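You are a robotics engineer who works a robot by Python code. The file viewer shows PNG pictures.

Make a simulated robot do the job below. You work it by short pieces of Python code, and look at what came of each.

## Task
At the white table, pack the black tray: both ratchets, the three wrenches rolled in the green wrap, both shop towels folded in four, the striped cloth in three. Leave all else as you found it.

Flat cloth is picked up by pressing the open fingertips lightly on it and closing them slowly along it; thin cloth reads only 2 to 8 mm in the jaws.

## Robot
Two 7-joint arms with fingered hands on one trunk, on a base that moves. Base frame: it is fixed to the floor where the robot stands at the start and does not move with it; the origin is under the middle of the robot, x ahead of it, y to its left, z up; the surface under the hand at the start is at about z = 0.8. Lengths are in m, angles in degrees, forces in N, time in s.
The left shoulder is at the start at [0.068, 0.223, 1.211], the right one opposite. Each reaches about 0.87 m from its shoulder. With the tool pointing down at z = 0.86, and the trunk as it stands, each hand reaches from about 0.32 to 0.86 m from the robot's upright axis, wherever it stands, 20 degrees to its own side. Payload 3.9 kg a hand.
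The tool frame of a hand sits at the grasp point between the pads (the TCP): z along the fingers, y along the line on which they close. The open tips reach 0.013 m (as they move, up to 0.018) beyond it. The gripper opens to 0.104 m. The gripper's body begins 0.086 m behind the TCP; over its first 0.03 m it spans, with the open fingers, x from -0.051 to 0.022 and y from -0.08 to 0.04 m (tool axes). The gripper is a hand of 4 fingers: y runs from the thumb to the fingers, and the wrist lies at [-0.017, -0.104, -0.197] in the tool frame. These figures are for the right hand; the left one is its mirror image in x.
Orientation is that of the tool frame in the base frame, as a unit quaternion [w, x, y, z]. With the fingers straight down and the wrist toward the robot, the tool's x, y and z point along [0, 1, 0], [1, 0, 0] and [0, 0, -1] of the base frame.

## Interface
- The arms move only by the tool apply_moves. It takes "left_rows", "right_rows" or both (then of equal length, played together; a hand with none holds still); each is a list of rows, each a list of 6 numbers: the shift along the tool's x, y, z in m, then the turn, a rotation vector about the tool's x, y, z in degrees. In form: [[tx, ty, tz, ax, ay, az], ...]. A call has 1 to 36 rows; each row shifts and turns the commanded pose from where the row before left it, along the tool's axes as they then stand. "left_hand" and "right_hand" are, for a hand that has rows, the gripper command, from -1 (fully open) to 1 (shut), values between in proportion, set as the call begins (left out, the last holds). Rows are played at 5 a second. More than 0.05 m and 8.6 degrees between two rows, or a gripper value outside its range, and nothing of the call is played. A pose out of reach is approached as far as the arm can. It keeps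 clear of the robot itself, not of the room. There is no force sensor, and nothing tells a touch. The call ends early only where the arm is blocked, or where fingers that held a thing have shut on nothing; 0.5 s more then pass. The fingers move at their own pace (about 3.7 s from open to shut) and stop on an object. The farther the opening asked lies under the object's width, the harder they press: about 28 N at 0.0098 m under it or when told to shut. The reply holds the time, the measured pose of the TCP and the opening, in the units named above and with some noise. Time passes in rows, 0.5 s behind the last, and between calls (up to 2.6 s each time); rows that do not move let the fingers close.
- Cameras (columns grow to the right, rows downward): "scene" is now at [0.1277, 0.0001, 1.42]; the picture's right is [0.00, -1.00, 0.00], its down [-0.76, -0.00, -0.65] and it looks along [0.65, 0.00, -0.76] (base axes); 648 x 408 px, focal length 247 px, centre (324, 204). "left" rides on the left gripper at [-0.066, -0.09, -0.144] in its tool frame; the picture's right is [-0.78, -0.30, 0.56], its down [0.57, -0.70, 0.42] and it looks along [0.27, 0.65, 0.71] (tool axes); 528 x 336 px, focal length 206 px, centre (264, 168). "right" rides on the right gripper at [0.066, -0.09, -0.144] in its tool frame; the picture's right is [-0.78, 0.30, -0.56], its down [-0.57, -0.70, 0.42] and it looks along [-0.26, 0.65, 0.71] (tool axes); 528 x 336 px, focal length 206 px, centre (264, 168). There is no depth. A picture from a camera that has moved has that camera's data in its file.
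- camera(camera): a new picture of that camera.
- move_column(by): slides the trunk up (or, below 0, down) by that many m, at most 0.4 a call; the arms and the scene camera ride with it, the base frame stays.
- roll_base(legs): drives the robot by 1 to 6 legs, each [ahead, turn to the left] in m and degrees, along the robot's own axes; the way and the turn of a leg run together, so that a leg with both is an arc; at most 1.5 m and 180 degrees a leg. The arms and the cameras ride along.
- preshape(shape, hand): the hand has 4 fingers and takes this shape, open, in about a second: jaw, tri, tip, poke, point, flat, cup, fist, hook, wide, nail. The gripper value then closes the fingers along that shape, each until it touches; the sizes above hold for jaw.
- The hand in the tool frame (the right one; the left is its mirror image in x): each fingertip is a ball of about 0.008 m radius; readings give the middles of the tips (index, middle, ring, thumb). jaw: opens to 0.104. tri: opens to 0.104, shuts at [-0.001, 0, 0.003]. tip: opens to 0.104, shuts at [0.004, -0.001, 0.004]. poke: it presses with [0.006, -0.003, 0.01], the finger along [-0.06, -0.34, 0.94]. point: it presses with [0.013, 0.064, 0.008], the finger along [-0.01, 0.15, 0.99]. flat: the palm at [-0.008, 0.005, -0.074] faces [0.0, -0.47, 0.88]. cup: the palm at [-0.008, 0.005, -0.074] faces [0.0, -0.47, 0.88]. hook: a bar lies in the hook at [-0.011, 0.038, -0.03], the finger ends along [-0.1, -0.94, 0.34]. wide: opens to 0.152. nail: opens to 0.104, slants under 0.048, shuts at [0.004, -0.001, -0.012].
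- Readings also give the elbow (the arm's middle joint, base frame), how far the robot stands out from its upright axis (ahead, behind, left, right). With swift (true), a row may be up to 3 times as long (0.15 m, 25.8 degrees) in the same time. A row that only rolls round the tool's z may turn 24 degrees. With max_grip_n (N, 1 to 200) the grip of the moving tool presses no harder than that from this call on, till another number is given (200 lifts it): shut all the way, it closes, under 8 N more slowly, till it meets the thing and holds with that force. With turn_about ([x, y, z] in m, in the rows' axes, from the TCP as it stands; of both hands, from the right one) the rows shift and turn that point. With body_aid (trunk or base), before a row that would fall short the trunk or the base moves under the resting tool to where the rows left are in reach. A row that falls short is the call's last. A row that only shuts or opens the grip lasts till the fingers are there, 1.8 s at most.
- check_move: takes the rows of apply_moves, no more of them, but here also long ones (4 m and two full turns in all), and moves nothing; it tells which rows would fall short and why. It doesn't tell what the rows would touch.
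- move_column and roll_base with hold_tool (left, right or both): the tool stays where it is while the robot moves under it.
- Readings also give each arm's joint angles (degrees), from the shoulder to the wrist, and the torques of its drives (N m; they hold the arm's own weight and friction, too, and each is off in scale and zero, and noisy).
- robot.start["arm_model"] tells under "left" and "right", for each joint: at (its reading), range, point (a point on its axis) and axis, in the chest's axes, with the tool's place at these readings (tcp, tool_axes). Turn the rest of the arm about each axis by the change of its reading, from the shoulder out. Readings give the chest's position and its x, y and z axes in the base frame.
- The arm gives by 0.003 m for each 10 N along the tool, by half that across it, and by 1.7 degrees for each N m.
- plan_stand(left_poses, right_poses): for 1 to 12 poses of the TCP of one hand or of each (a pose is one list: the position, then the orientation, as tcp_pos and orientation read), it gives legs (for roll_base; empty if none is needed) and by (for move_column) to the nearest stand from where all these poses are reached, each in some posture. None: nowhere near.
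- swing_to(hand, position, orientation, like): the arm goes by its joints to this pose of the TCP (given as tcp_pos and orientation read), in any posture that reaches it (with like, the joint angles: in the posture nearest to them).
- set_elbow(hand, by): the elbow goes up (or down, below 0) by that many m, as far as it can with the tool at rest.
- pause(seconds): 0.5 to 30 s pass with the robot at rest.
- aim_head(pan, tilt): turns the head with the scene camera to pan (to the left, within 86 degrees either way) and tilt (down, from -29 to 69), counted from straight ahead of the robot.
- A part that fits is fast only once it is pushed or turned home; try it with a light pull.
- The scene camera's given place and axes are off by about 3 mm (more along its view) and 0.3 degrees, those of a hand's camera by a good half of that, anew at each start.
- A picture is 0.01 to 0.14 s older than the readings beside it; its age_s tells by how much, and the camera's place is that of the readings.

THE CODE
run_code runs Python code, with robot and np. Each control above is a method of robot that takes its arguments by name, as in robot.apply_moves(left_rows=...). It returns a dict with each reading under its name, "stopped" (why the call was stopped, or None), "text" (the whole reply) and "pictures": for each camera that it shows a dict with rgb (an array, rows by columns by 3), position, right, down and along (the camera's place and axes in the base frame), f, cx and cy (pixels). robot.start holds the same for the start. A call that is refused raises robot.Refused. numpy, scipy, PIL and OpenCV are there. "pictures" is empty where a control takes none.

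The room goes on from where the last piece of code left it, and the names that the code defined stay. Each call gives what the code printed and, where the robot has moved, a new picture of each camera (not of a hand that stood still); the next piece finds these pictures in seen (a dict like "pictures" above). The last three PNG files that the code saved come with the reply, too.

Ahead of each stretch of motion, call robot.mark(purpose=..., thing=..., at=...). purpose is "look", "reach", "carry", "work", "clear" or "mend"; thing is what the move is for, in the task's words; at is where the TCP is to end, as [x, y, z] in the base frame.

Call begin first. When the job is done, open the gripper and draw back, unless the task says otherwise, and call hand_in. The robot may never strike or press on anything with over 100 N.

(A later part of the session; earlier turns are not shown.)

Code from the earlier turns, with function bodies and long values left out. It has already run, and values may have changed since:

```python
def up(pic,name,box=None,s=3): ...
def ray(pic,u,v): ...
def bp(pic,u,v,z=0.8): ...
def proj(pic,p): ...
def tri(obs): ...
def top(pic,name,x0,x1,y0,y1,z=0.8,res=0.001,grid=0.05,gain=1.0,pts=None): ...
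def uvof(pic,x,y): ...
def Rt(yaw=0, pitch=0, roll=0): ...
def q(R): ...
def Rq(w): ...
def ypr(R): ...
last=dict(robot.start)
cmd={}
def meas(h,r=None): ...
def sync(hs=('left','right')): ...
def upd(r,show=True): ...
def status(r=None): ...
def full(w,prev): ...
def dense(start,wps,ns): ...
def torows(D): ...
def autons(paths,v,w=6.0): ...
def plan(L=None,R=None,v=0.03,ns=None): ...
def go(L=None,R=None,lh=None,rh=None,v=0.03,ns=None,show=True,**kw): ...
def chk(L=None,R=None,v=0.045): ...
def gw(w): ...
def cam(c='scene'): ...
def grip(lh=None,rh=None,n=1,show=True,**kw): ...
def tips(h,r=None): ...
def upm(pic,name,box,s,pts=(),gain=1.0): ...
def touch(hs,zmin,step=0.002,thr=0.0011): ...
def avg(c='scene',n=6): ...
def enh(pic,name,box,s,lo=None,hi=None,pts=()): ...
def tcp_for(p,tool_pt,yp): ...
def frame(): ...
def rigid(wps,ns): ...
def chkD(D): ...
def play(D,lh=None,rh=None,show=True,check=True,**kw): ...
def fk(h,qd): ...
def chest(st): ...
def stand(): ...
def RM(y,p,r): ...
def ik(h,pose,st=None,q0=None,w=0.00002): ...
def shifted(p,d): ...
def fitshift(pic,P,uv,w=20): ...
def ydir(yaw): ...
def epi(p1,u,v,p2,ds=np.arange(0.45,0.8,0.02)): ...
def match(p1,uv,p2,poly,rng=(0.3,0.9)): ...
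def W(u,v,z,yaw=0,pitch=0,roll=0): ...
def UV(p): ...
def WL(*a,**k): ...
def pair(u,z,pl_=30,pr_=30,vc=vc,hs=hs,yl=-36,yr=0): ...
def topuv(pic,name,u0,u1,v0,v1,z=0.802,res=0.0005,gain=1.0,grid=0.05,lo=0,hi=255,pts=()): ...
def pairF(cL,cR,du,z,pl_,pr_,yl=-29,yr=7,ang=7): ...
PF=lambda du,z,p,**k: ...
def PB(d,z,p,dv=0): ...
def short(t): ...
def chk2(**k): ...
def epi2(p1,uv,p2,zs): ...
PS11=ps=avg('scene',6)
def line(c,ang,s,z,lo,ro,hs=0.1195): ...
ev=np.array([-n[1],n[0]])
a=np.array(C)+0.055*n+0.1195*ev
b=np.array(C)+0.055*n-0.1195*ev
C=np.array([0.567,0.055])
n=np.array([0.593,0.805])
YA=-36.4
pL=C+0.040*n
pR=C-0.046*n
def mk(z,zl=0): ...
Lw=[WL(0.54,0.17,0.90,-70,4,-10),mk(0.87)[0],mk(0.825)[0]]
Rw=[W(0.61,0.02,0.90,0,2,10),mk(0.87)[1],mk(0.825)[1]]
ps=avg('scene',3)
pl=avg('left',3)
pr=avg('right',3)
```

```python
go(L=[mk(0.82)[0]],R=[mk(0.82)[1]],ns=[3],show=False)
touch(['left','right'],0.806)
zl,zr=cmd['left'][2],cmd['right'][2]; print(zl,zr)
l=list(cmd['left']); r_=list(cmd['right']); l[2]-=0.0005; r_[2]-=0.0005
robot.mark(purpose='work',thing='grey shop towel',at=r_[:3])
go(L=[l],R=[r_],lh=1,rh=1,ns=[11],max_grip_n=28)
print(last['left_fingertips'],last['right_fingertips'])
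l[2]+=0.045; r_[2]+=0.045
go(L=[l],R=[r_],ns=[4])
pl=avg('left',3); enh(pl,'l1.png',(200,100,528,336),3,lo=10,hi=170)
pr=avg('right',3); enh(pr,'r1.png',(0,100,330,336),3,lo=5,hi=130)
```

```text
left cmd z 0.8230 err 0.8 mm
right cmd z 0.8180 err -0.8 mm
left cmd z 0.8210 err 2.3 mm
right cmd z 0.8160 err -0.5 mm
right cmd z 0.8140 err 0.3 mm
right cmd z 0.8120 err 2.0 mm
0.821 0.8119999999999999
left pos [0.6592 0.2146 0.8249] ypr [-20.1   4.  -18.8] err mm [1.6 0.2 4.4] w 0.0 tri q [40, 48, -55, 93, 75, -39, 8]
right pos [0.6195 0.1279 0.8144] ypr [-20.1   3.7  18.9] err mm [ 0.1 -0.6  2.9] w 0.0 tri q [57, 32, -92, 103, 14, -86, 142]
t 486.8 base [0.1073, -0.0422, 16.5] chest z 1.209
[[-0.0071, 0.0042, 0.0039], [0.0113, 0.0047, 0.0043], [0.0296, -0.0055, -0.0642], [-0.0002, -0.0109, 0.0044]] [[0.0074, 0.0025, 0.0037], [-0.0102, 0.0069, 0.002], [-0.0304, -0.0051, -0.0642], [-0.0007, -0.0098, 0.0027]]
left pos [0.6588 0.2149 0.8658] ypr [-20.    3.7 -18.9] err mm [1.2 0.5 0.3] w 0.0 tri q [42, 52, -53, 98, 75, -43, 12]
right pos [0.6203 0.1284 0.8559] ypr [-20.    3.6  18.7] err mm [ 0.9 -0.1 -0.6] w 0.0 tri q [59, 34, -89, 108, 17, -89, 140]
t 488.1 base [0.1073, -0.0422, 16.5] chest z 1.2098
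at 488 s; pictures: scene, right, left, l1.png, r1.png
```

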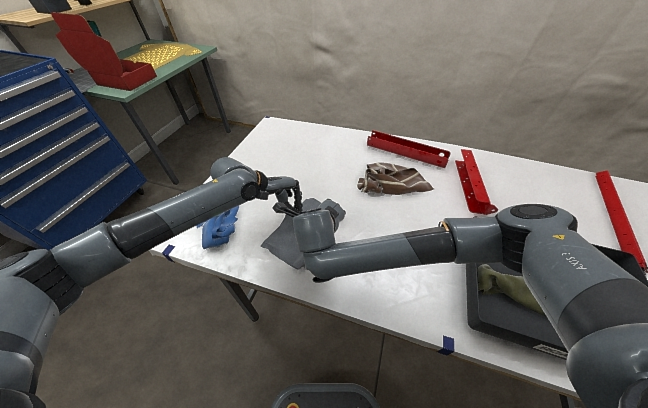

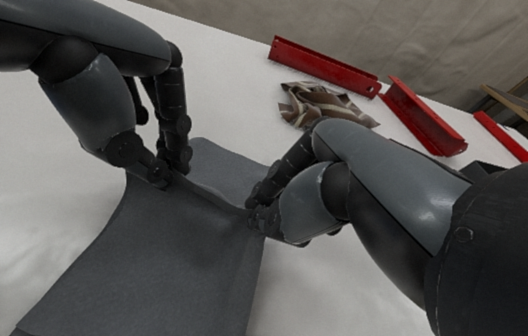

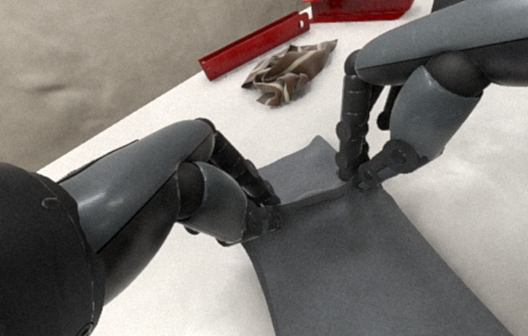

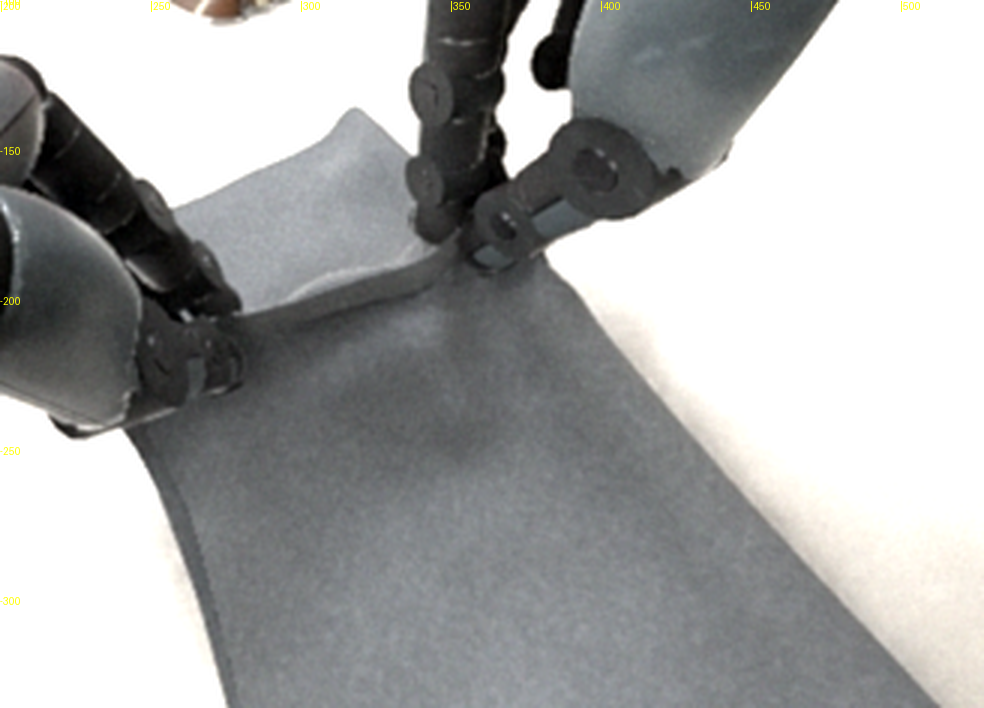

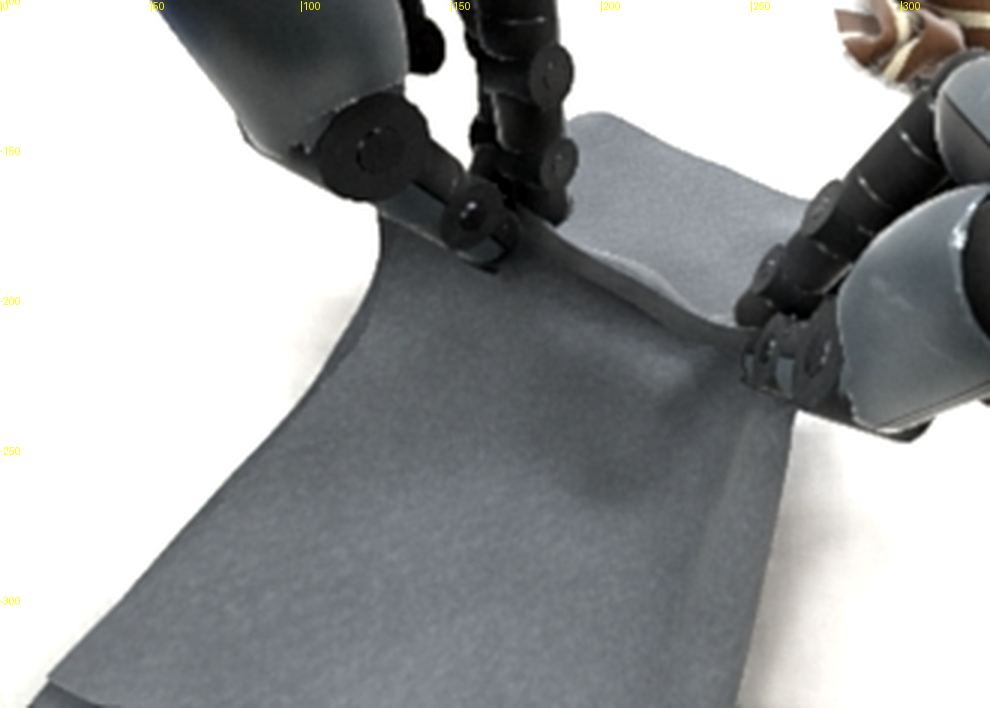

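```python
def dLb(hd):
    c,s=np.cos(np.radians(hd)),np.sin(np.radians(hd)); return np.array([0.010*c-0.002*s,0.010*s+0.002*c,0.008])
def pair2(x,y,z,yaw,pitch=3.5,hs=0.043,roll=19,hd=None):
    hd=last['robot x, y, heading'][2] if hd is None else hd
    e=np.array([-np.sin(np.radians(yaw)),np.cos(np.radians(yaw)),0]); c=np.array([x,y,z])
    return list(c+hs*e+dLb(hd))+[yaw,pitch,-roll], list(c-hs*e)+[yaw,pitch,roll]
for hd in (-35,-45):
    st=[0.107,-0.042,hd,1.21]
    for P in [(0.49,-0.56,0.99,0,3),(0.61,-0.56,0.83,0,-8),(0.65,-0.56,0.83,0,-5)]:
        l,r_=pair2(*P,hd=hd); print(hd,P,ik('left',l,st,q0=[40,20,-20,80,30,-70,60]),ik('right',r_,st,q0=[30,40,-40,100,40,-60,30]))
top(PS11,'t.png',0.42,0.82,-0.72,-0.24,z=0.812,res=0.0005,gain=1.6)
print((np.array(cmd['left'][:3])-dLb(16.5)+np.array(cmd['right'][:3]))/2,np.array(cmd['left'][:3])-dLb(16.5)-np.array(cmd['right'][:3]))
```

```text
-35 (0.49, -0.56, 0.99, 0, 3) ([54, -10, -49, 75, -6, -99, 102], 0.0, [0.42, -0.12, 1.05]) ([35, 47, -13, 90, 80, -77, -6], 0.0, [0.08, -0.52, 1.07])
-35 (0.61, -0.56, 0.83, 0, -8) ([54, -7, -44, 45, 5, -68, 98], 0.0, [0.43, -0.11, 1.05]) ([67, 21, -45, 21, 90, -60, -30], 11.5, [0.26, -0.45, 1.13])
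-35 (0.65, -0.56, 0.83, 0, -5) ([59, -6, -45, 36, 7, -62, 97], 0.0, [0.44, -0.12, 1.07]) ([68, 19, -46, 21, 91, -53, -29], 27.9, [0.27, -0.44, 1.13])
-45 (0.49, -0.56, 0.99, 0, 3) ([47, -1, -44, 85, -9, -105, 101], 0.0, [0.43, -0.13, 1.02]) ([48, 36, -23, 79, 78, -77, -10], 0.0, [0.08, -0.51, 1.08])
-45 (0.61, -0.56, 0.83, 0, -8) ([43, 5, -37, 63, 1, -75, 98], 0.0, [0.45, -0.11, 1.01]) ([71, 11, -52, 21, 91, -54, -27], 36.9, [0.23, -0.43, 1.14])
-45 (0.65, -0.56, 0.83, 0, -5) ([46, 6, -37, 57, 1, -71, 97], 0.0, [0.47, -0.11, 1.02]) ([72, 9, -52, 21, 91, -47, -27], 54.2, [0.24, -0.43, 1.14])
[0.634  0.1691 0.857 ] [0.0292 0.0811 0.001 ]
at 488 s; pictures: t.png
```

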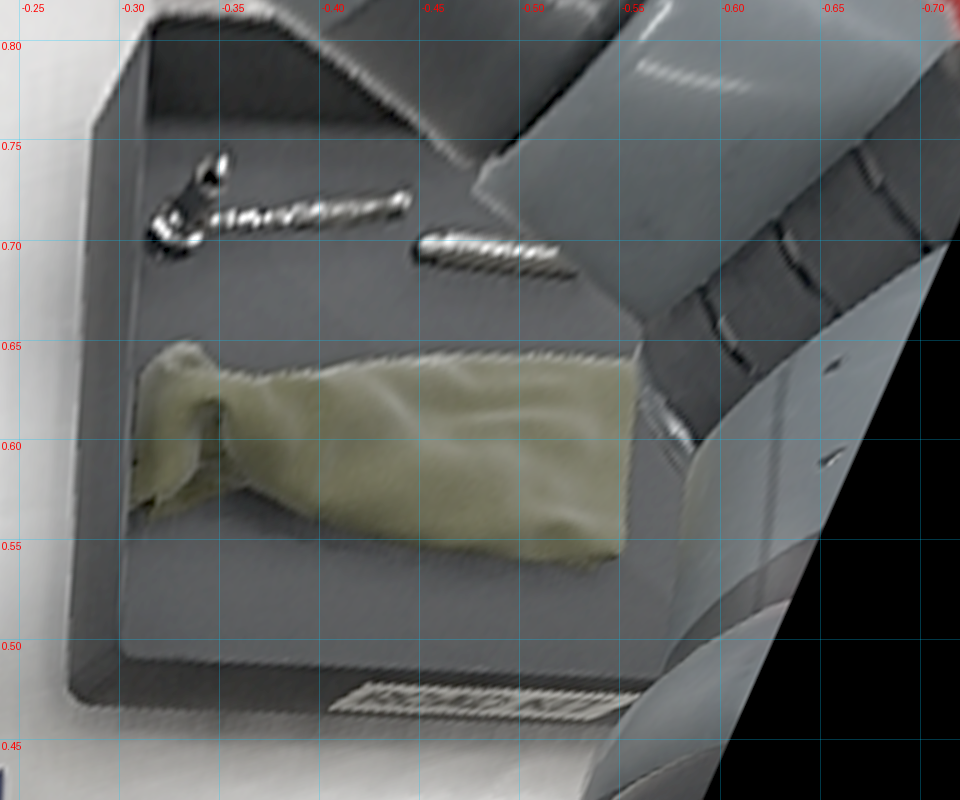

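```python
for st in ([0.107,-0.042,-25,1.21],[0.107,-0.042,-30,1.13],[0.16,-0.14,-30,1.21],[0.15,-0.2,-25,1.21]):
    for P in [(0.49,-0.56,0.99,-2,3),(0.65,-0.56,0.825,-2,-5)]:
        l,r_=pair2(*P,hd=st[2]); print(st,P,ik('left',l,st,q0=[40,20,-20,80,30,-70,60]),ik('right',r_,st,q0=[30,40,-40,100,40,-60,30]))
```

```text
[0.107, -0.042, -25, 1.21] (0.49, -0.56, 0.99, -2, 3) ([60, -19, -53, 64, -2, -92, 100], 0.0, [0.4, -0.1, 1.07]) ([17, 54, 3, 100, 80, -77, -3], 0.0, [0.07, -0.52, 1.06])
[0.107, -0.042, -25, 1.21] (0.65, -0.56, 0.825, -2, -5) ([84, -17, -124, 21, 87, -40, 107], 13.5, [0.41, -0.12, 1.13]) ([62, 29, -36, 21, 88, -59, -30], 2.4, [0.3, -0.46, 1.13])
[0.107, -0.042, -30, 1.13] (0.49, -0.56, 0.99, -2, 3) ([66, -14, -46, 72, 1, -102, 97], 0.0, [0.42, -0.13, 1.02]) ([32, 54, -2, 97, 82, -83, 2], 0.0, [0.09, -0.54, 1.01])
[0.107, -0.042, -30, 1.13] (0.65, -0.56, 0.825, -2, -5) ([66, -9, -43, 38, 12, -67, 91], 0.0, [0.44, -0.12, 1.02]) ([67, 27, -28, 28, 76, -67, -23], 0.2, [0.28, -0.46, 1.07])
[0.16, -0.14, -30, 1.21] (0.49, -0.56, 0.99, -2, 3) ([40, -6, -58, 99, -12, -110, 99], 0.0, [0.46, -0.15, 1.0]) ([8, 51, 1, 123, 74, -76, 10], 0.0, [0.05, -0.59, 1.04])
[0.16, -0.14, -30, 1.21] (0.65, -0.56, 0.825, -2, -5) ([36, 1, -46, 74, -4, -75, 92], 0.0, [0.48, -0.11, 0.98]) ([37, 35, -32, 75, 66, -61, 2], 0.0, [0.22, -0.58, 1.04])
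[0.15, -0.2, -25, 1.21] (0.49, -0.56, 0.99, -2, 3) ([36, -2, -61, 109, -12, -111, 95], 0.0, [0.45, -0.15, 0.98]) ([0, 48, 3, 134, 67, -76, 18], 0.0, [0.05, -0.64, 1.02])
[0.15, -0.2, -25, 1.21] (0.65, -0.56, 0.825, -2, -5) ([31, 4, -47, 82, -3, -76, 87], 0.0, [0.45, -0.12, 0.97]) ([30, 40, -34, 88, 60, -58, 14], 0.0, [0.21, -0.64, 1.03])
at 488 s; pictures: none, as the robot has not moved
```

```python
way=[pair2(0.634,0.169,0.93,-19.9),pair2(0.635,0.15,1.0,-10),pair2(0.64,0.11,1.04,16.5)]
print(chk2(L=[w[0] for w in way],R=[w[1] for w in way]))
robot.mark(purpose='carry',thing='grey shop towel',at=way[-1][1][:3])
go(L=[w[0] for w in way],R=[w[1] for w in way],ns=[3,3,4])
ps=avg('scene',3); enh(ps,'s1.png',(240,130,400,270),6,lo=10,hi=200)
pl=avg('left',3); enh(pl,'l1.png',(200,100,528,336),3,lo=10,hi=170)
pr=avg('right',3); enh(pr,'r1.png',(0,100,330,336),3,lo=5,hi=130)
```

```text
every row is in reach
left pos [0.6384 0.1563 1.0488] ypr [ 16.7   3.9 -19.1] err mm [1.6 0.3 0.8] w 0.0 tri q [50, 54, -50, 126, 40, -74, 82]
right pos [0.6525 0.0684 1.0397] ypr [16.4  3.5 18.7] err mm [ 0.3 -0.4 -0.3] w 0.0 tri q [65, 69, -68, 130, 44, -62, 93]
t 490.6 base [0.1073, -0.0422, 16.5] chest z 1.2098
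at 491 s; pictures: scene, right, left, s1.png, l1.png, r1.png
```

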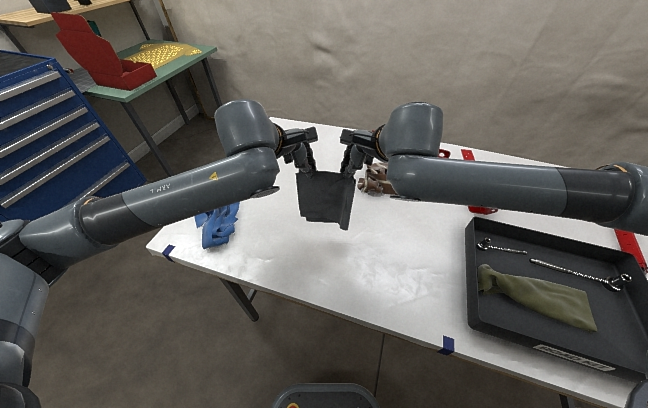

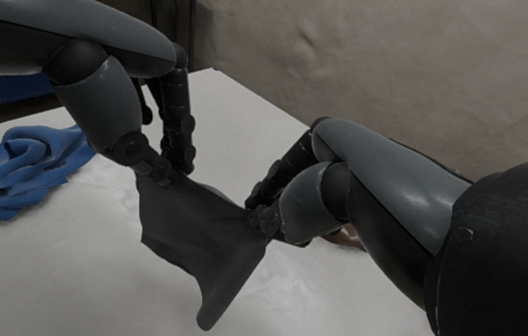

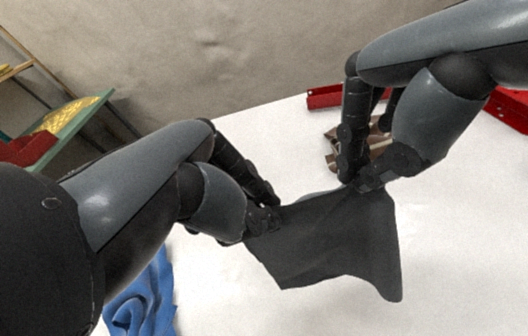

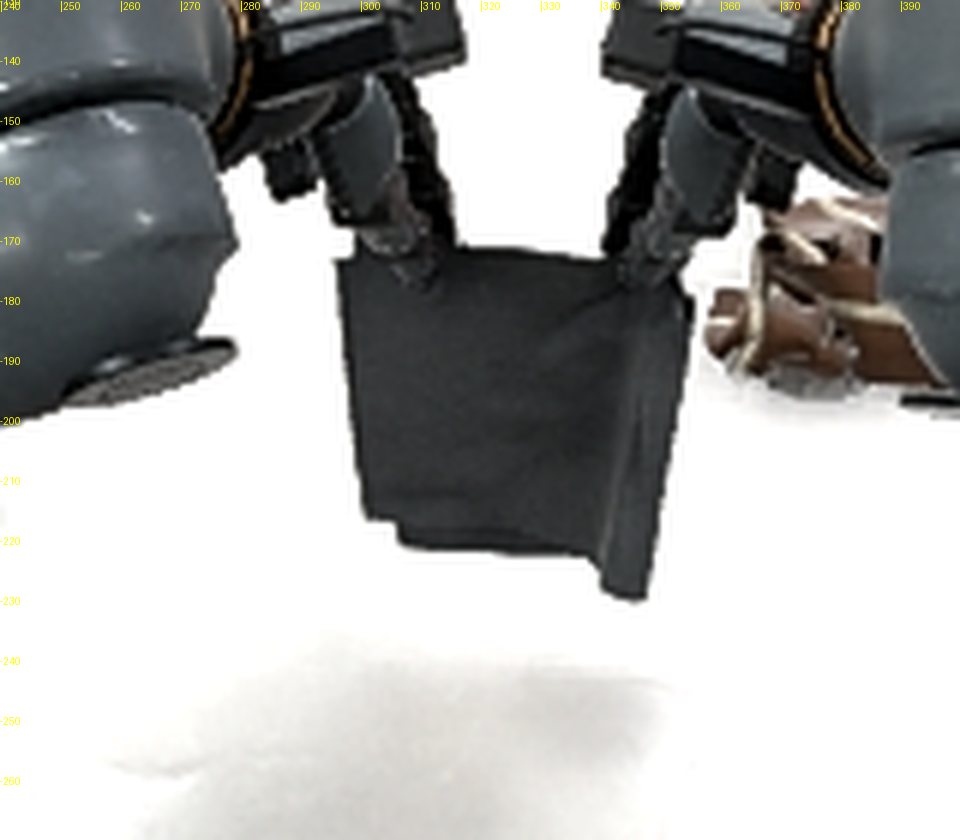

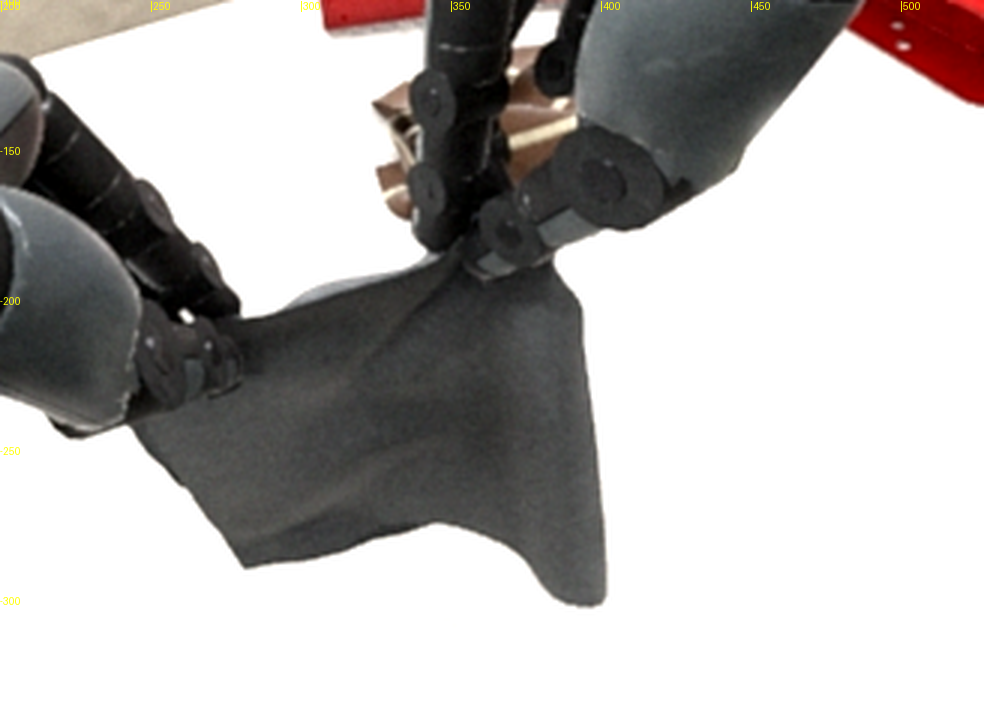

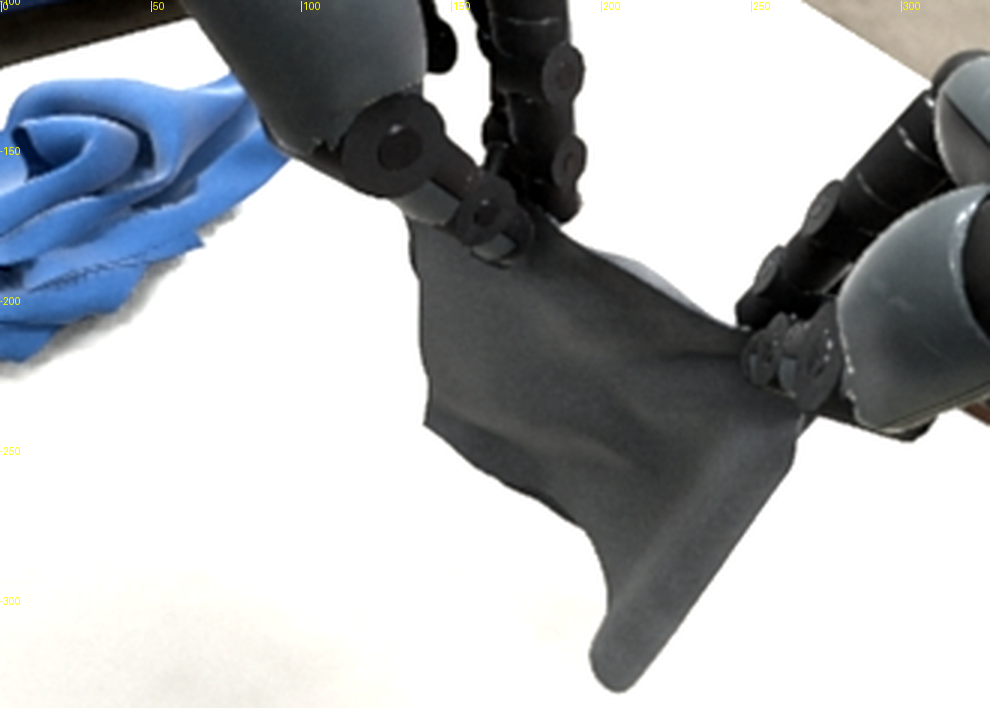

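```python
robot.mark(purpose='carry',thing='grey shop towel',at=[0.62,-0.47,1.04])
r=robot.roll_base(legs=[[0,-76],[0.115,26]]); upd(r,False); sync(); status(); print(r['stopped'])
ps=avg('scene',5); PS12=ps; top(ps,'t.png',0.40,0.82,-0.72,-0.24,z=0.812,res=0.0005,gain=1.6)
pl=avg('left',3); top(pl,'t2.png',0.40,0.82,-0.72,-0.24,z=0.812,res=0.0005,gain=1.6)
```

```text
left pos [ 0.6809 -0.3982  1.0489] ypr [-32.8   3.8 -19. ] err mm [0. 0. 0.] w 0.0 tri q [50, 54, -50, 126, 40, -74, 82]
right pos [ 0.6247 -0.4666  1.0405] ypr [-33.1   3.4  18.9] err mm [0. 0. 0.] w 0.0 tri q [64, 68, -68, 130, 44, -62, 93]
t 496.4 base [0.1886, -0.1238, -32.6] chest z 1.2098
None
at 498 s; pictures: scene, right, left, t.png, t2.png
```

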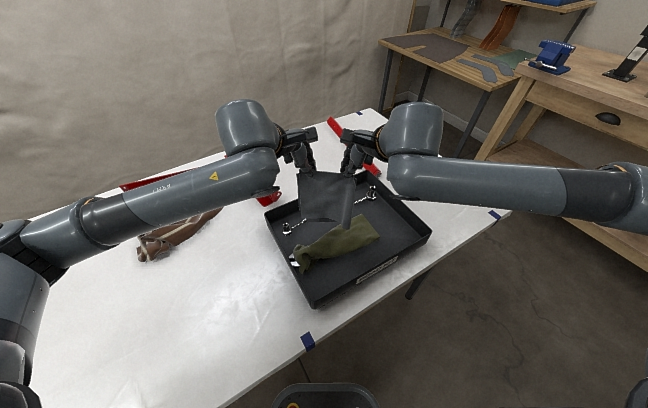

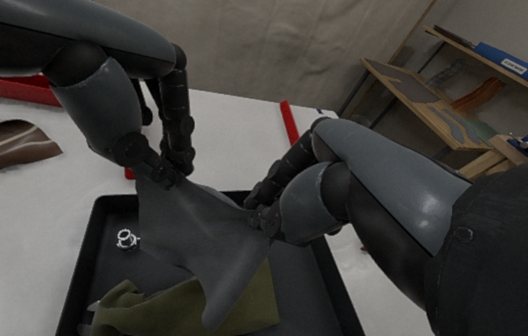

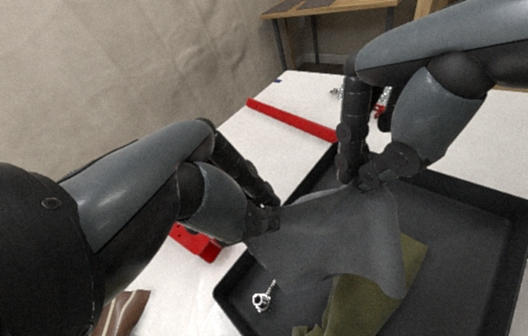

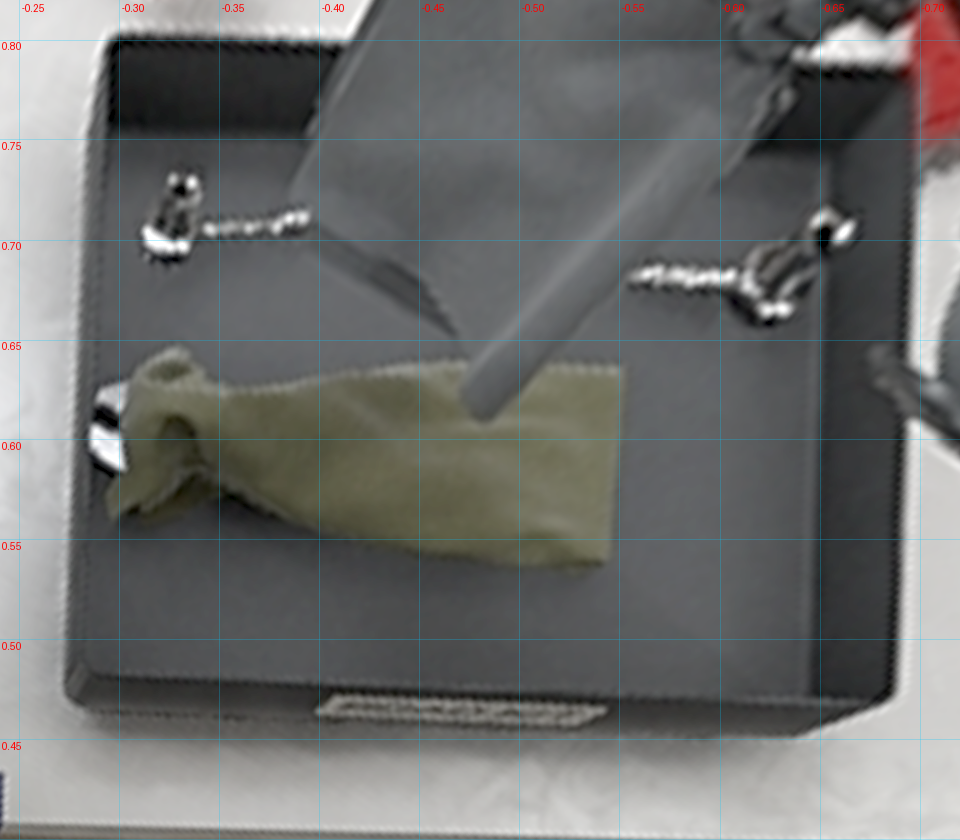

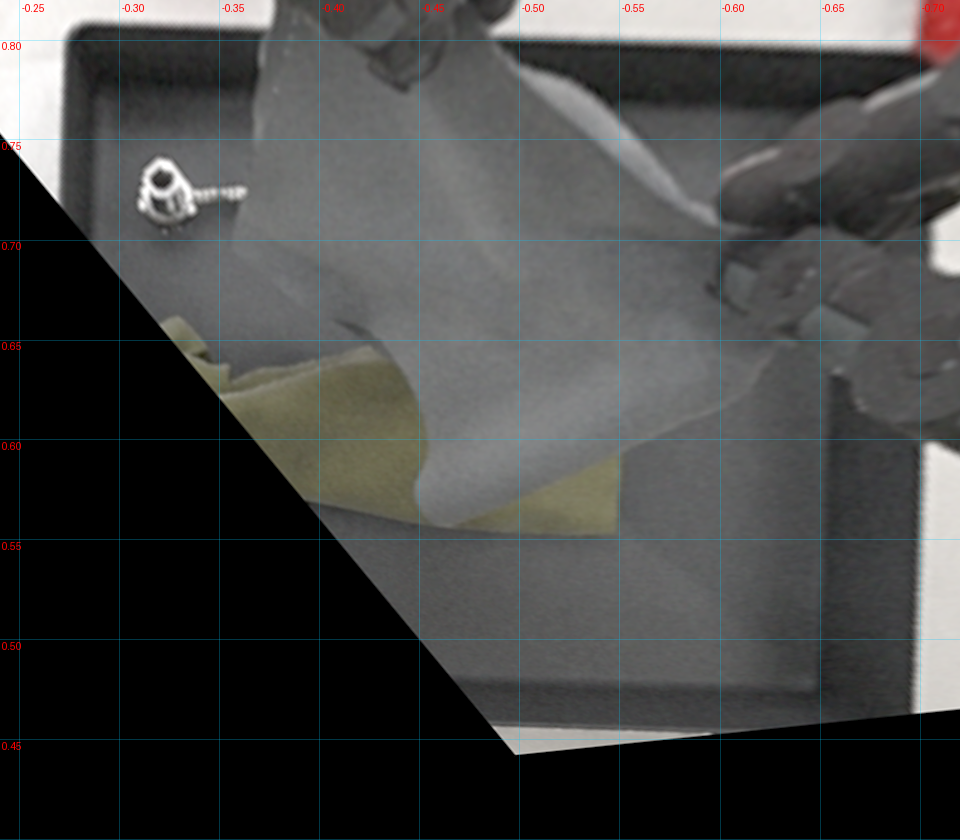

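```python
Y=-0.552
way=[pair2(0.58,-0.51,1.02,-17),pair2(0.515,Y,0.985,-2),pair2(0.507,Y,0.945,-2),pair2(0.55,Y,0.922,-2,0),pair2(0.595,Y,0.875,-2,-4),pair2(0.63,Y,0.838,-2,-8)]
print(chk2(L=[w[0] for w in way],R=[w[1] for w in way]))
robot.mark(purpose='carry',thing='grey shop towel',at=way[-1][1][:3])
go(L=[w[0] for w in way[:3]],R=[w[1] for w in way[:3]],ns=[4,4,3],show=False)
pl=avg('left',2); enh(pl,'l0.png',(200,100,528,336),3,lo=10,hi=170)
go(L=[w[0] for w in way[3:]],R=[w[1] for w in way[3:]],ns=[3,3,3])
pl=avg('left',3); enh(pl,'l1.png',(200,100,528,336),3,lo=10,hi=170)
ps=avg('scene',4); enh(ps,'s1.png',(300,170,440,300),7,lo=10,hi=150)
```

```text
every row is in reach
left pos [ 0.6415 -0.5126  0.8454] ypr [ -2.   -8.  -19.1] err mm [ 0.5  0.1 -0.6] w 0.0 tri q [56, 22, -76, 88, 25, -77, 122]
right pos [ 0.6296 -0.5938  0.837 ] ypr [-1.9 -7.7 19. ] err mm [ 1.1  1.2 -1. ] w 0.0 tri q [60, 56, -75, 85, 96, -40, 9]
t 504.9 base [0.1886, -0.1238, -32.6] chest z 1.2098
at 506 s; pictures: scene, right, left, l0.png, l1.png, s1.png
```

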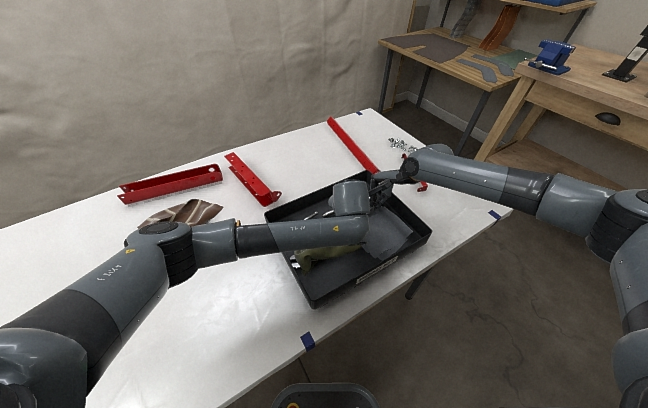

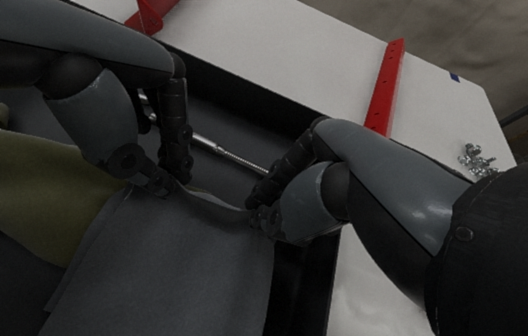

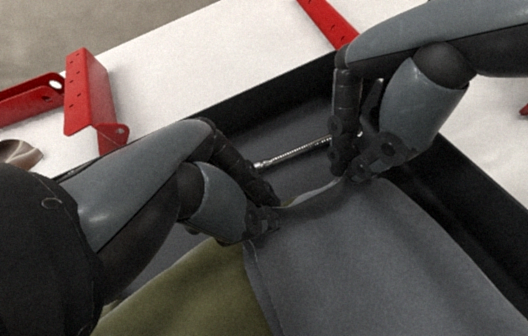

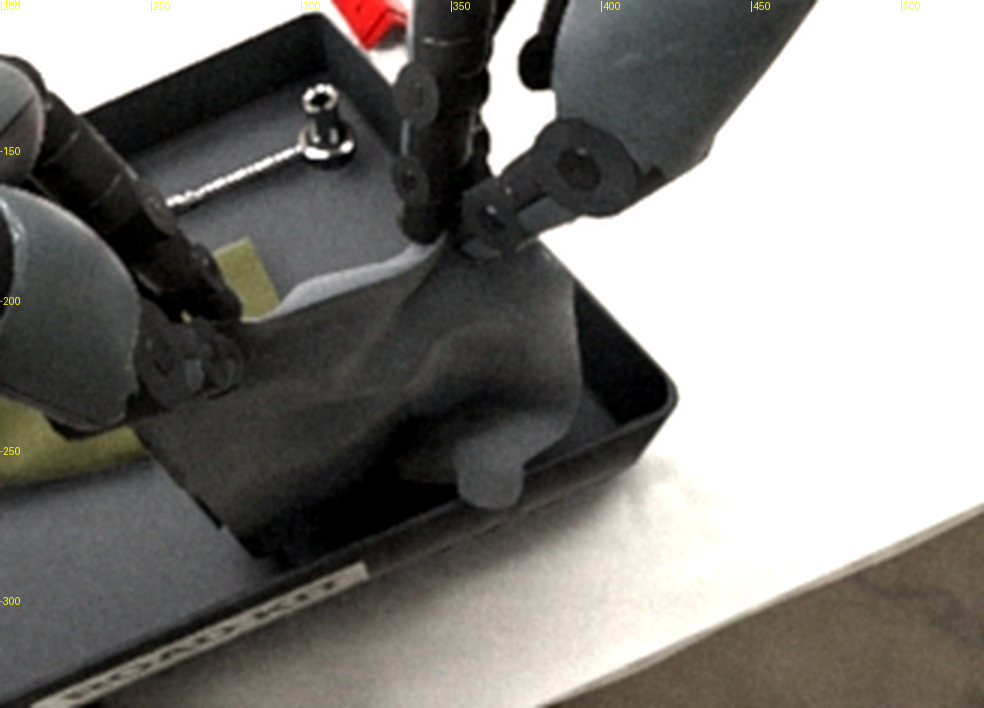

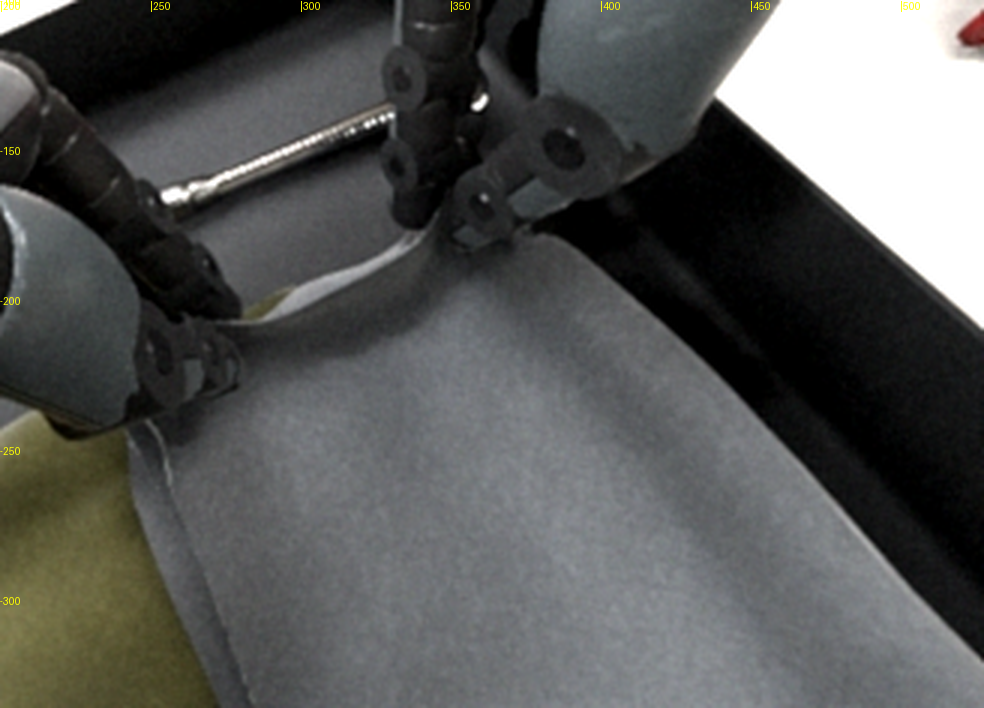

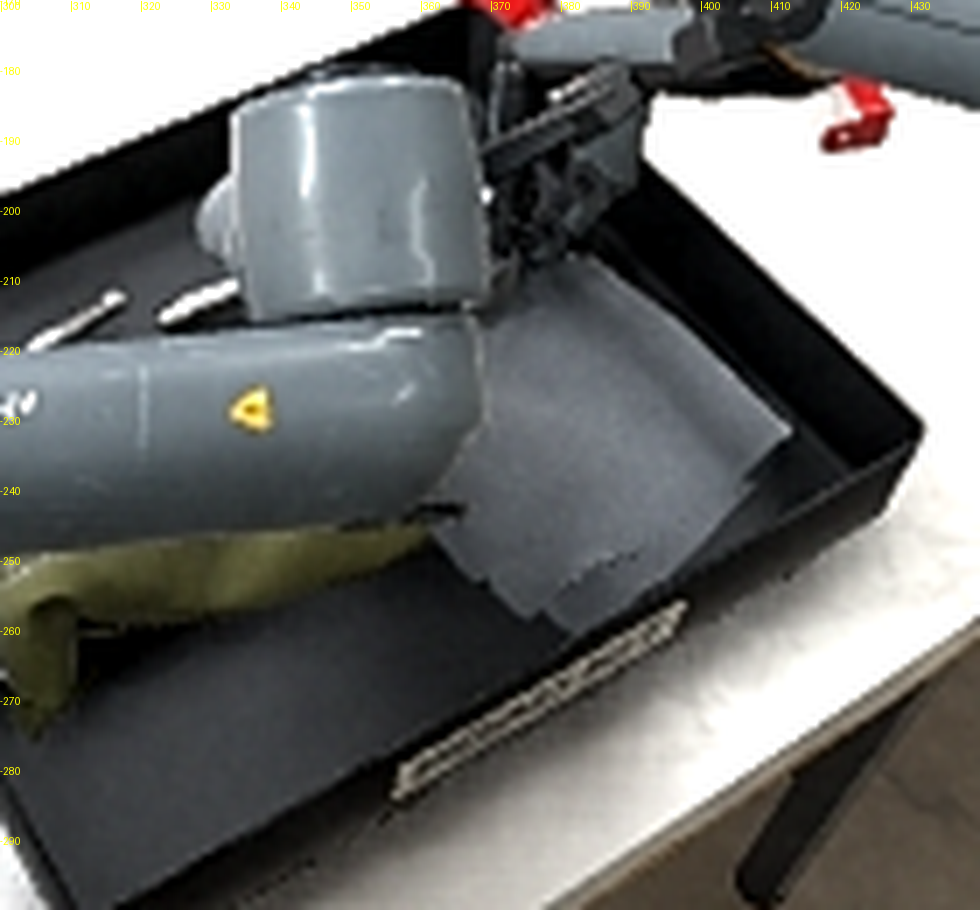

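```python
ps=avg('scene',10); top(ps,'t.png',0.44,0.68,-0.68,-0.44,z=0.81,res=0.00025,grid=0.02,gain=2.2)
pr=avg('right',6); top(pr,'t2.png',0.44,0.68,-0.68,-0.44,z=0.81,res=0.00025,grid=0.02,gain=2.6)
```

```text
at 506 s; pictures: t.png, t2.png
```

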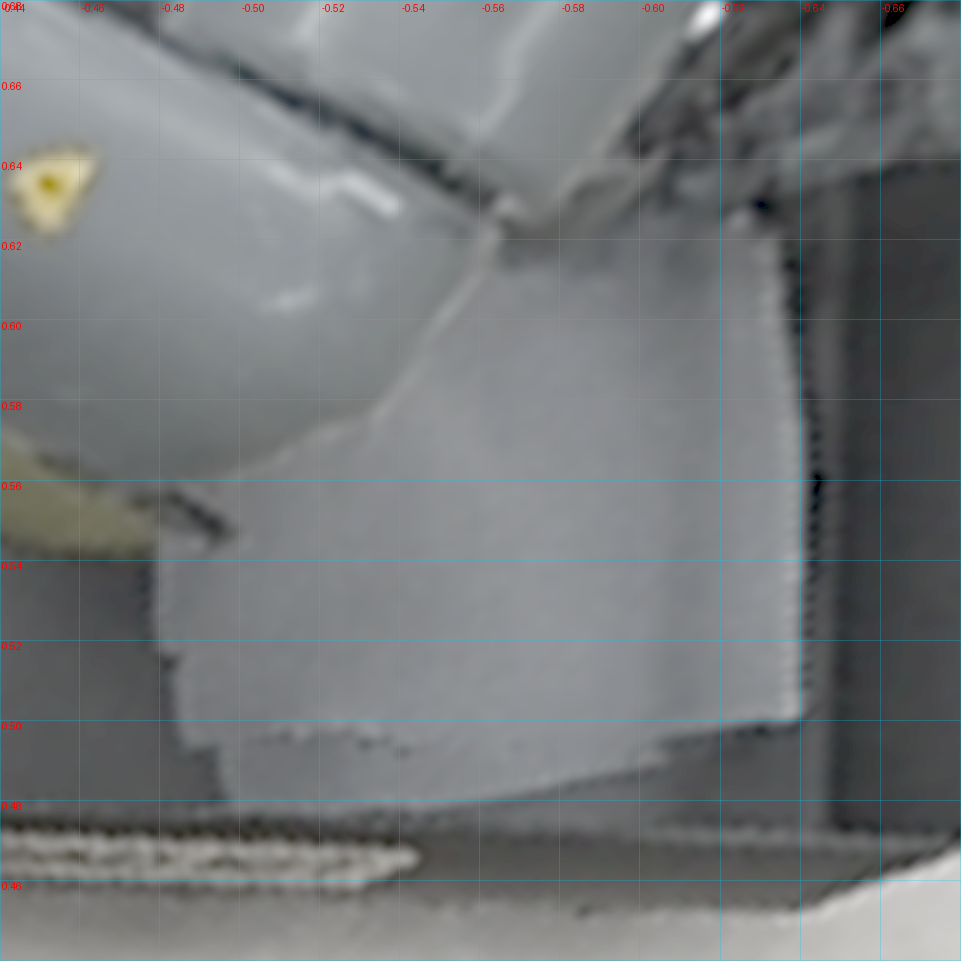

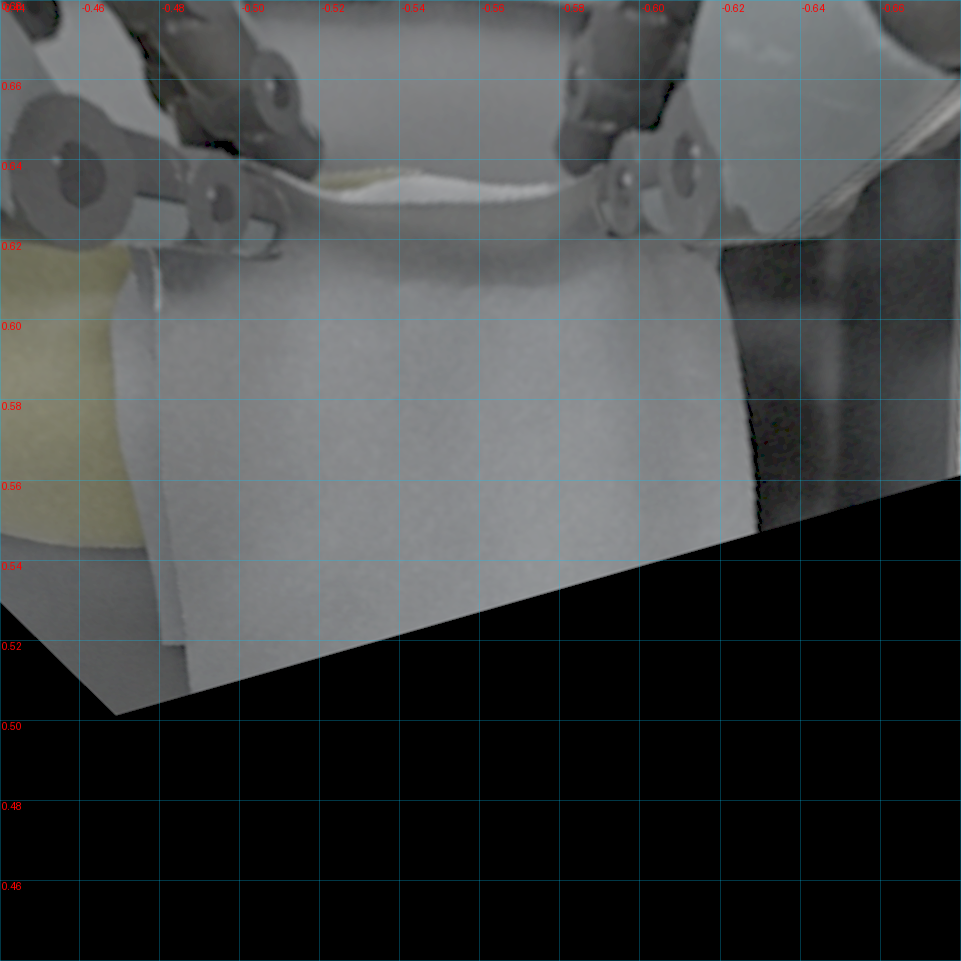

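```python
way=[pair2(0.638,Y,0.837,-2,-8),pair2(0.656,Y,0.84,-2,-6),pair2(0.66,Y+0.005,0.90,-4,0,hs=0.05),pair2(0.66,-0.52,0.99,-15,3,hs=0.09,roll=15)]
print(chk2(L=[w[0] for w in way],R=[w[1] for w in way]))
robot.mark(purpose='clear',thing='grey shop towel',at=way[-1][1][:3])
go(L=[w[0] for w in way],R=[w[1] for w in way],lh=gw(0.024),rh=gw(0.024),ns=[5,3,2,4])
ps=avg('scene',8); top(ps,'t.png',0.44,0.72,-0.70,-0.42,z=0.815,res=0.0003,grid=0.02,gain=2.2)
pr=avg('right',6); top(pr,'t2.png',0.44,0.72,-0.70,-0.42,z=0.815,res=0.0003,grid=0.02,gain=2.4)
pl=avg('left',6); top(pl,'t3.png',0.44,0.72,-0.70,-0.42,z=0.823,res=0.0003,grid=0.02,gain=2.0)
```

```text
every row is in reach
left pos [ 0.693  -0.4364  0.997 ] ypr [-15.    3.  -15.4] err mm [ 0.2  0.4 -1. ] w 0.0244 tri q [61, 45, -67, 115, 31, -83, 104]
right pos [ 0.6373 -0.6068  0.9892] ypr [-15.1   2.8  15. ] err mm [ 0.6  0.1 -0.8] w 0.0244 tri q [67, 74, -74, 108, 74, -37, 44]
t 509.9 base [0.1886, -0.1238, -32.6] chest z 1.2099
at 510 s; pictures: scene, right, left, t.png, t2.png, t3.png
```

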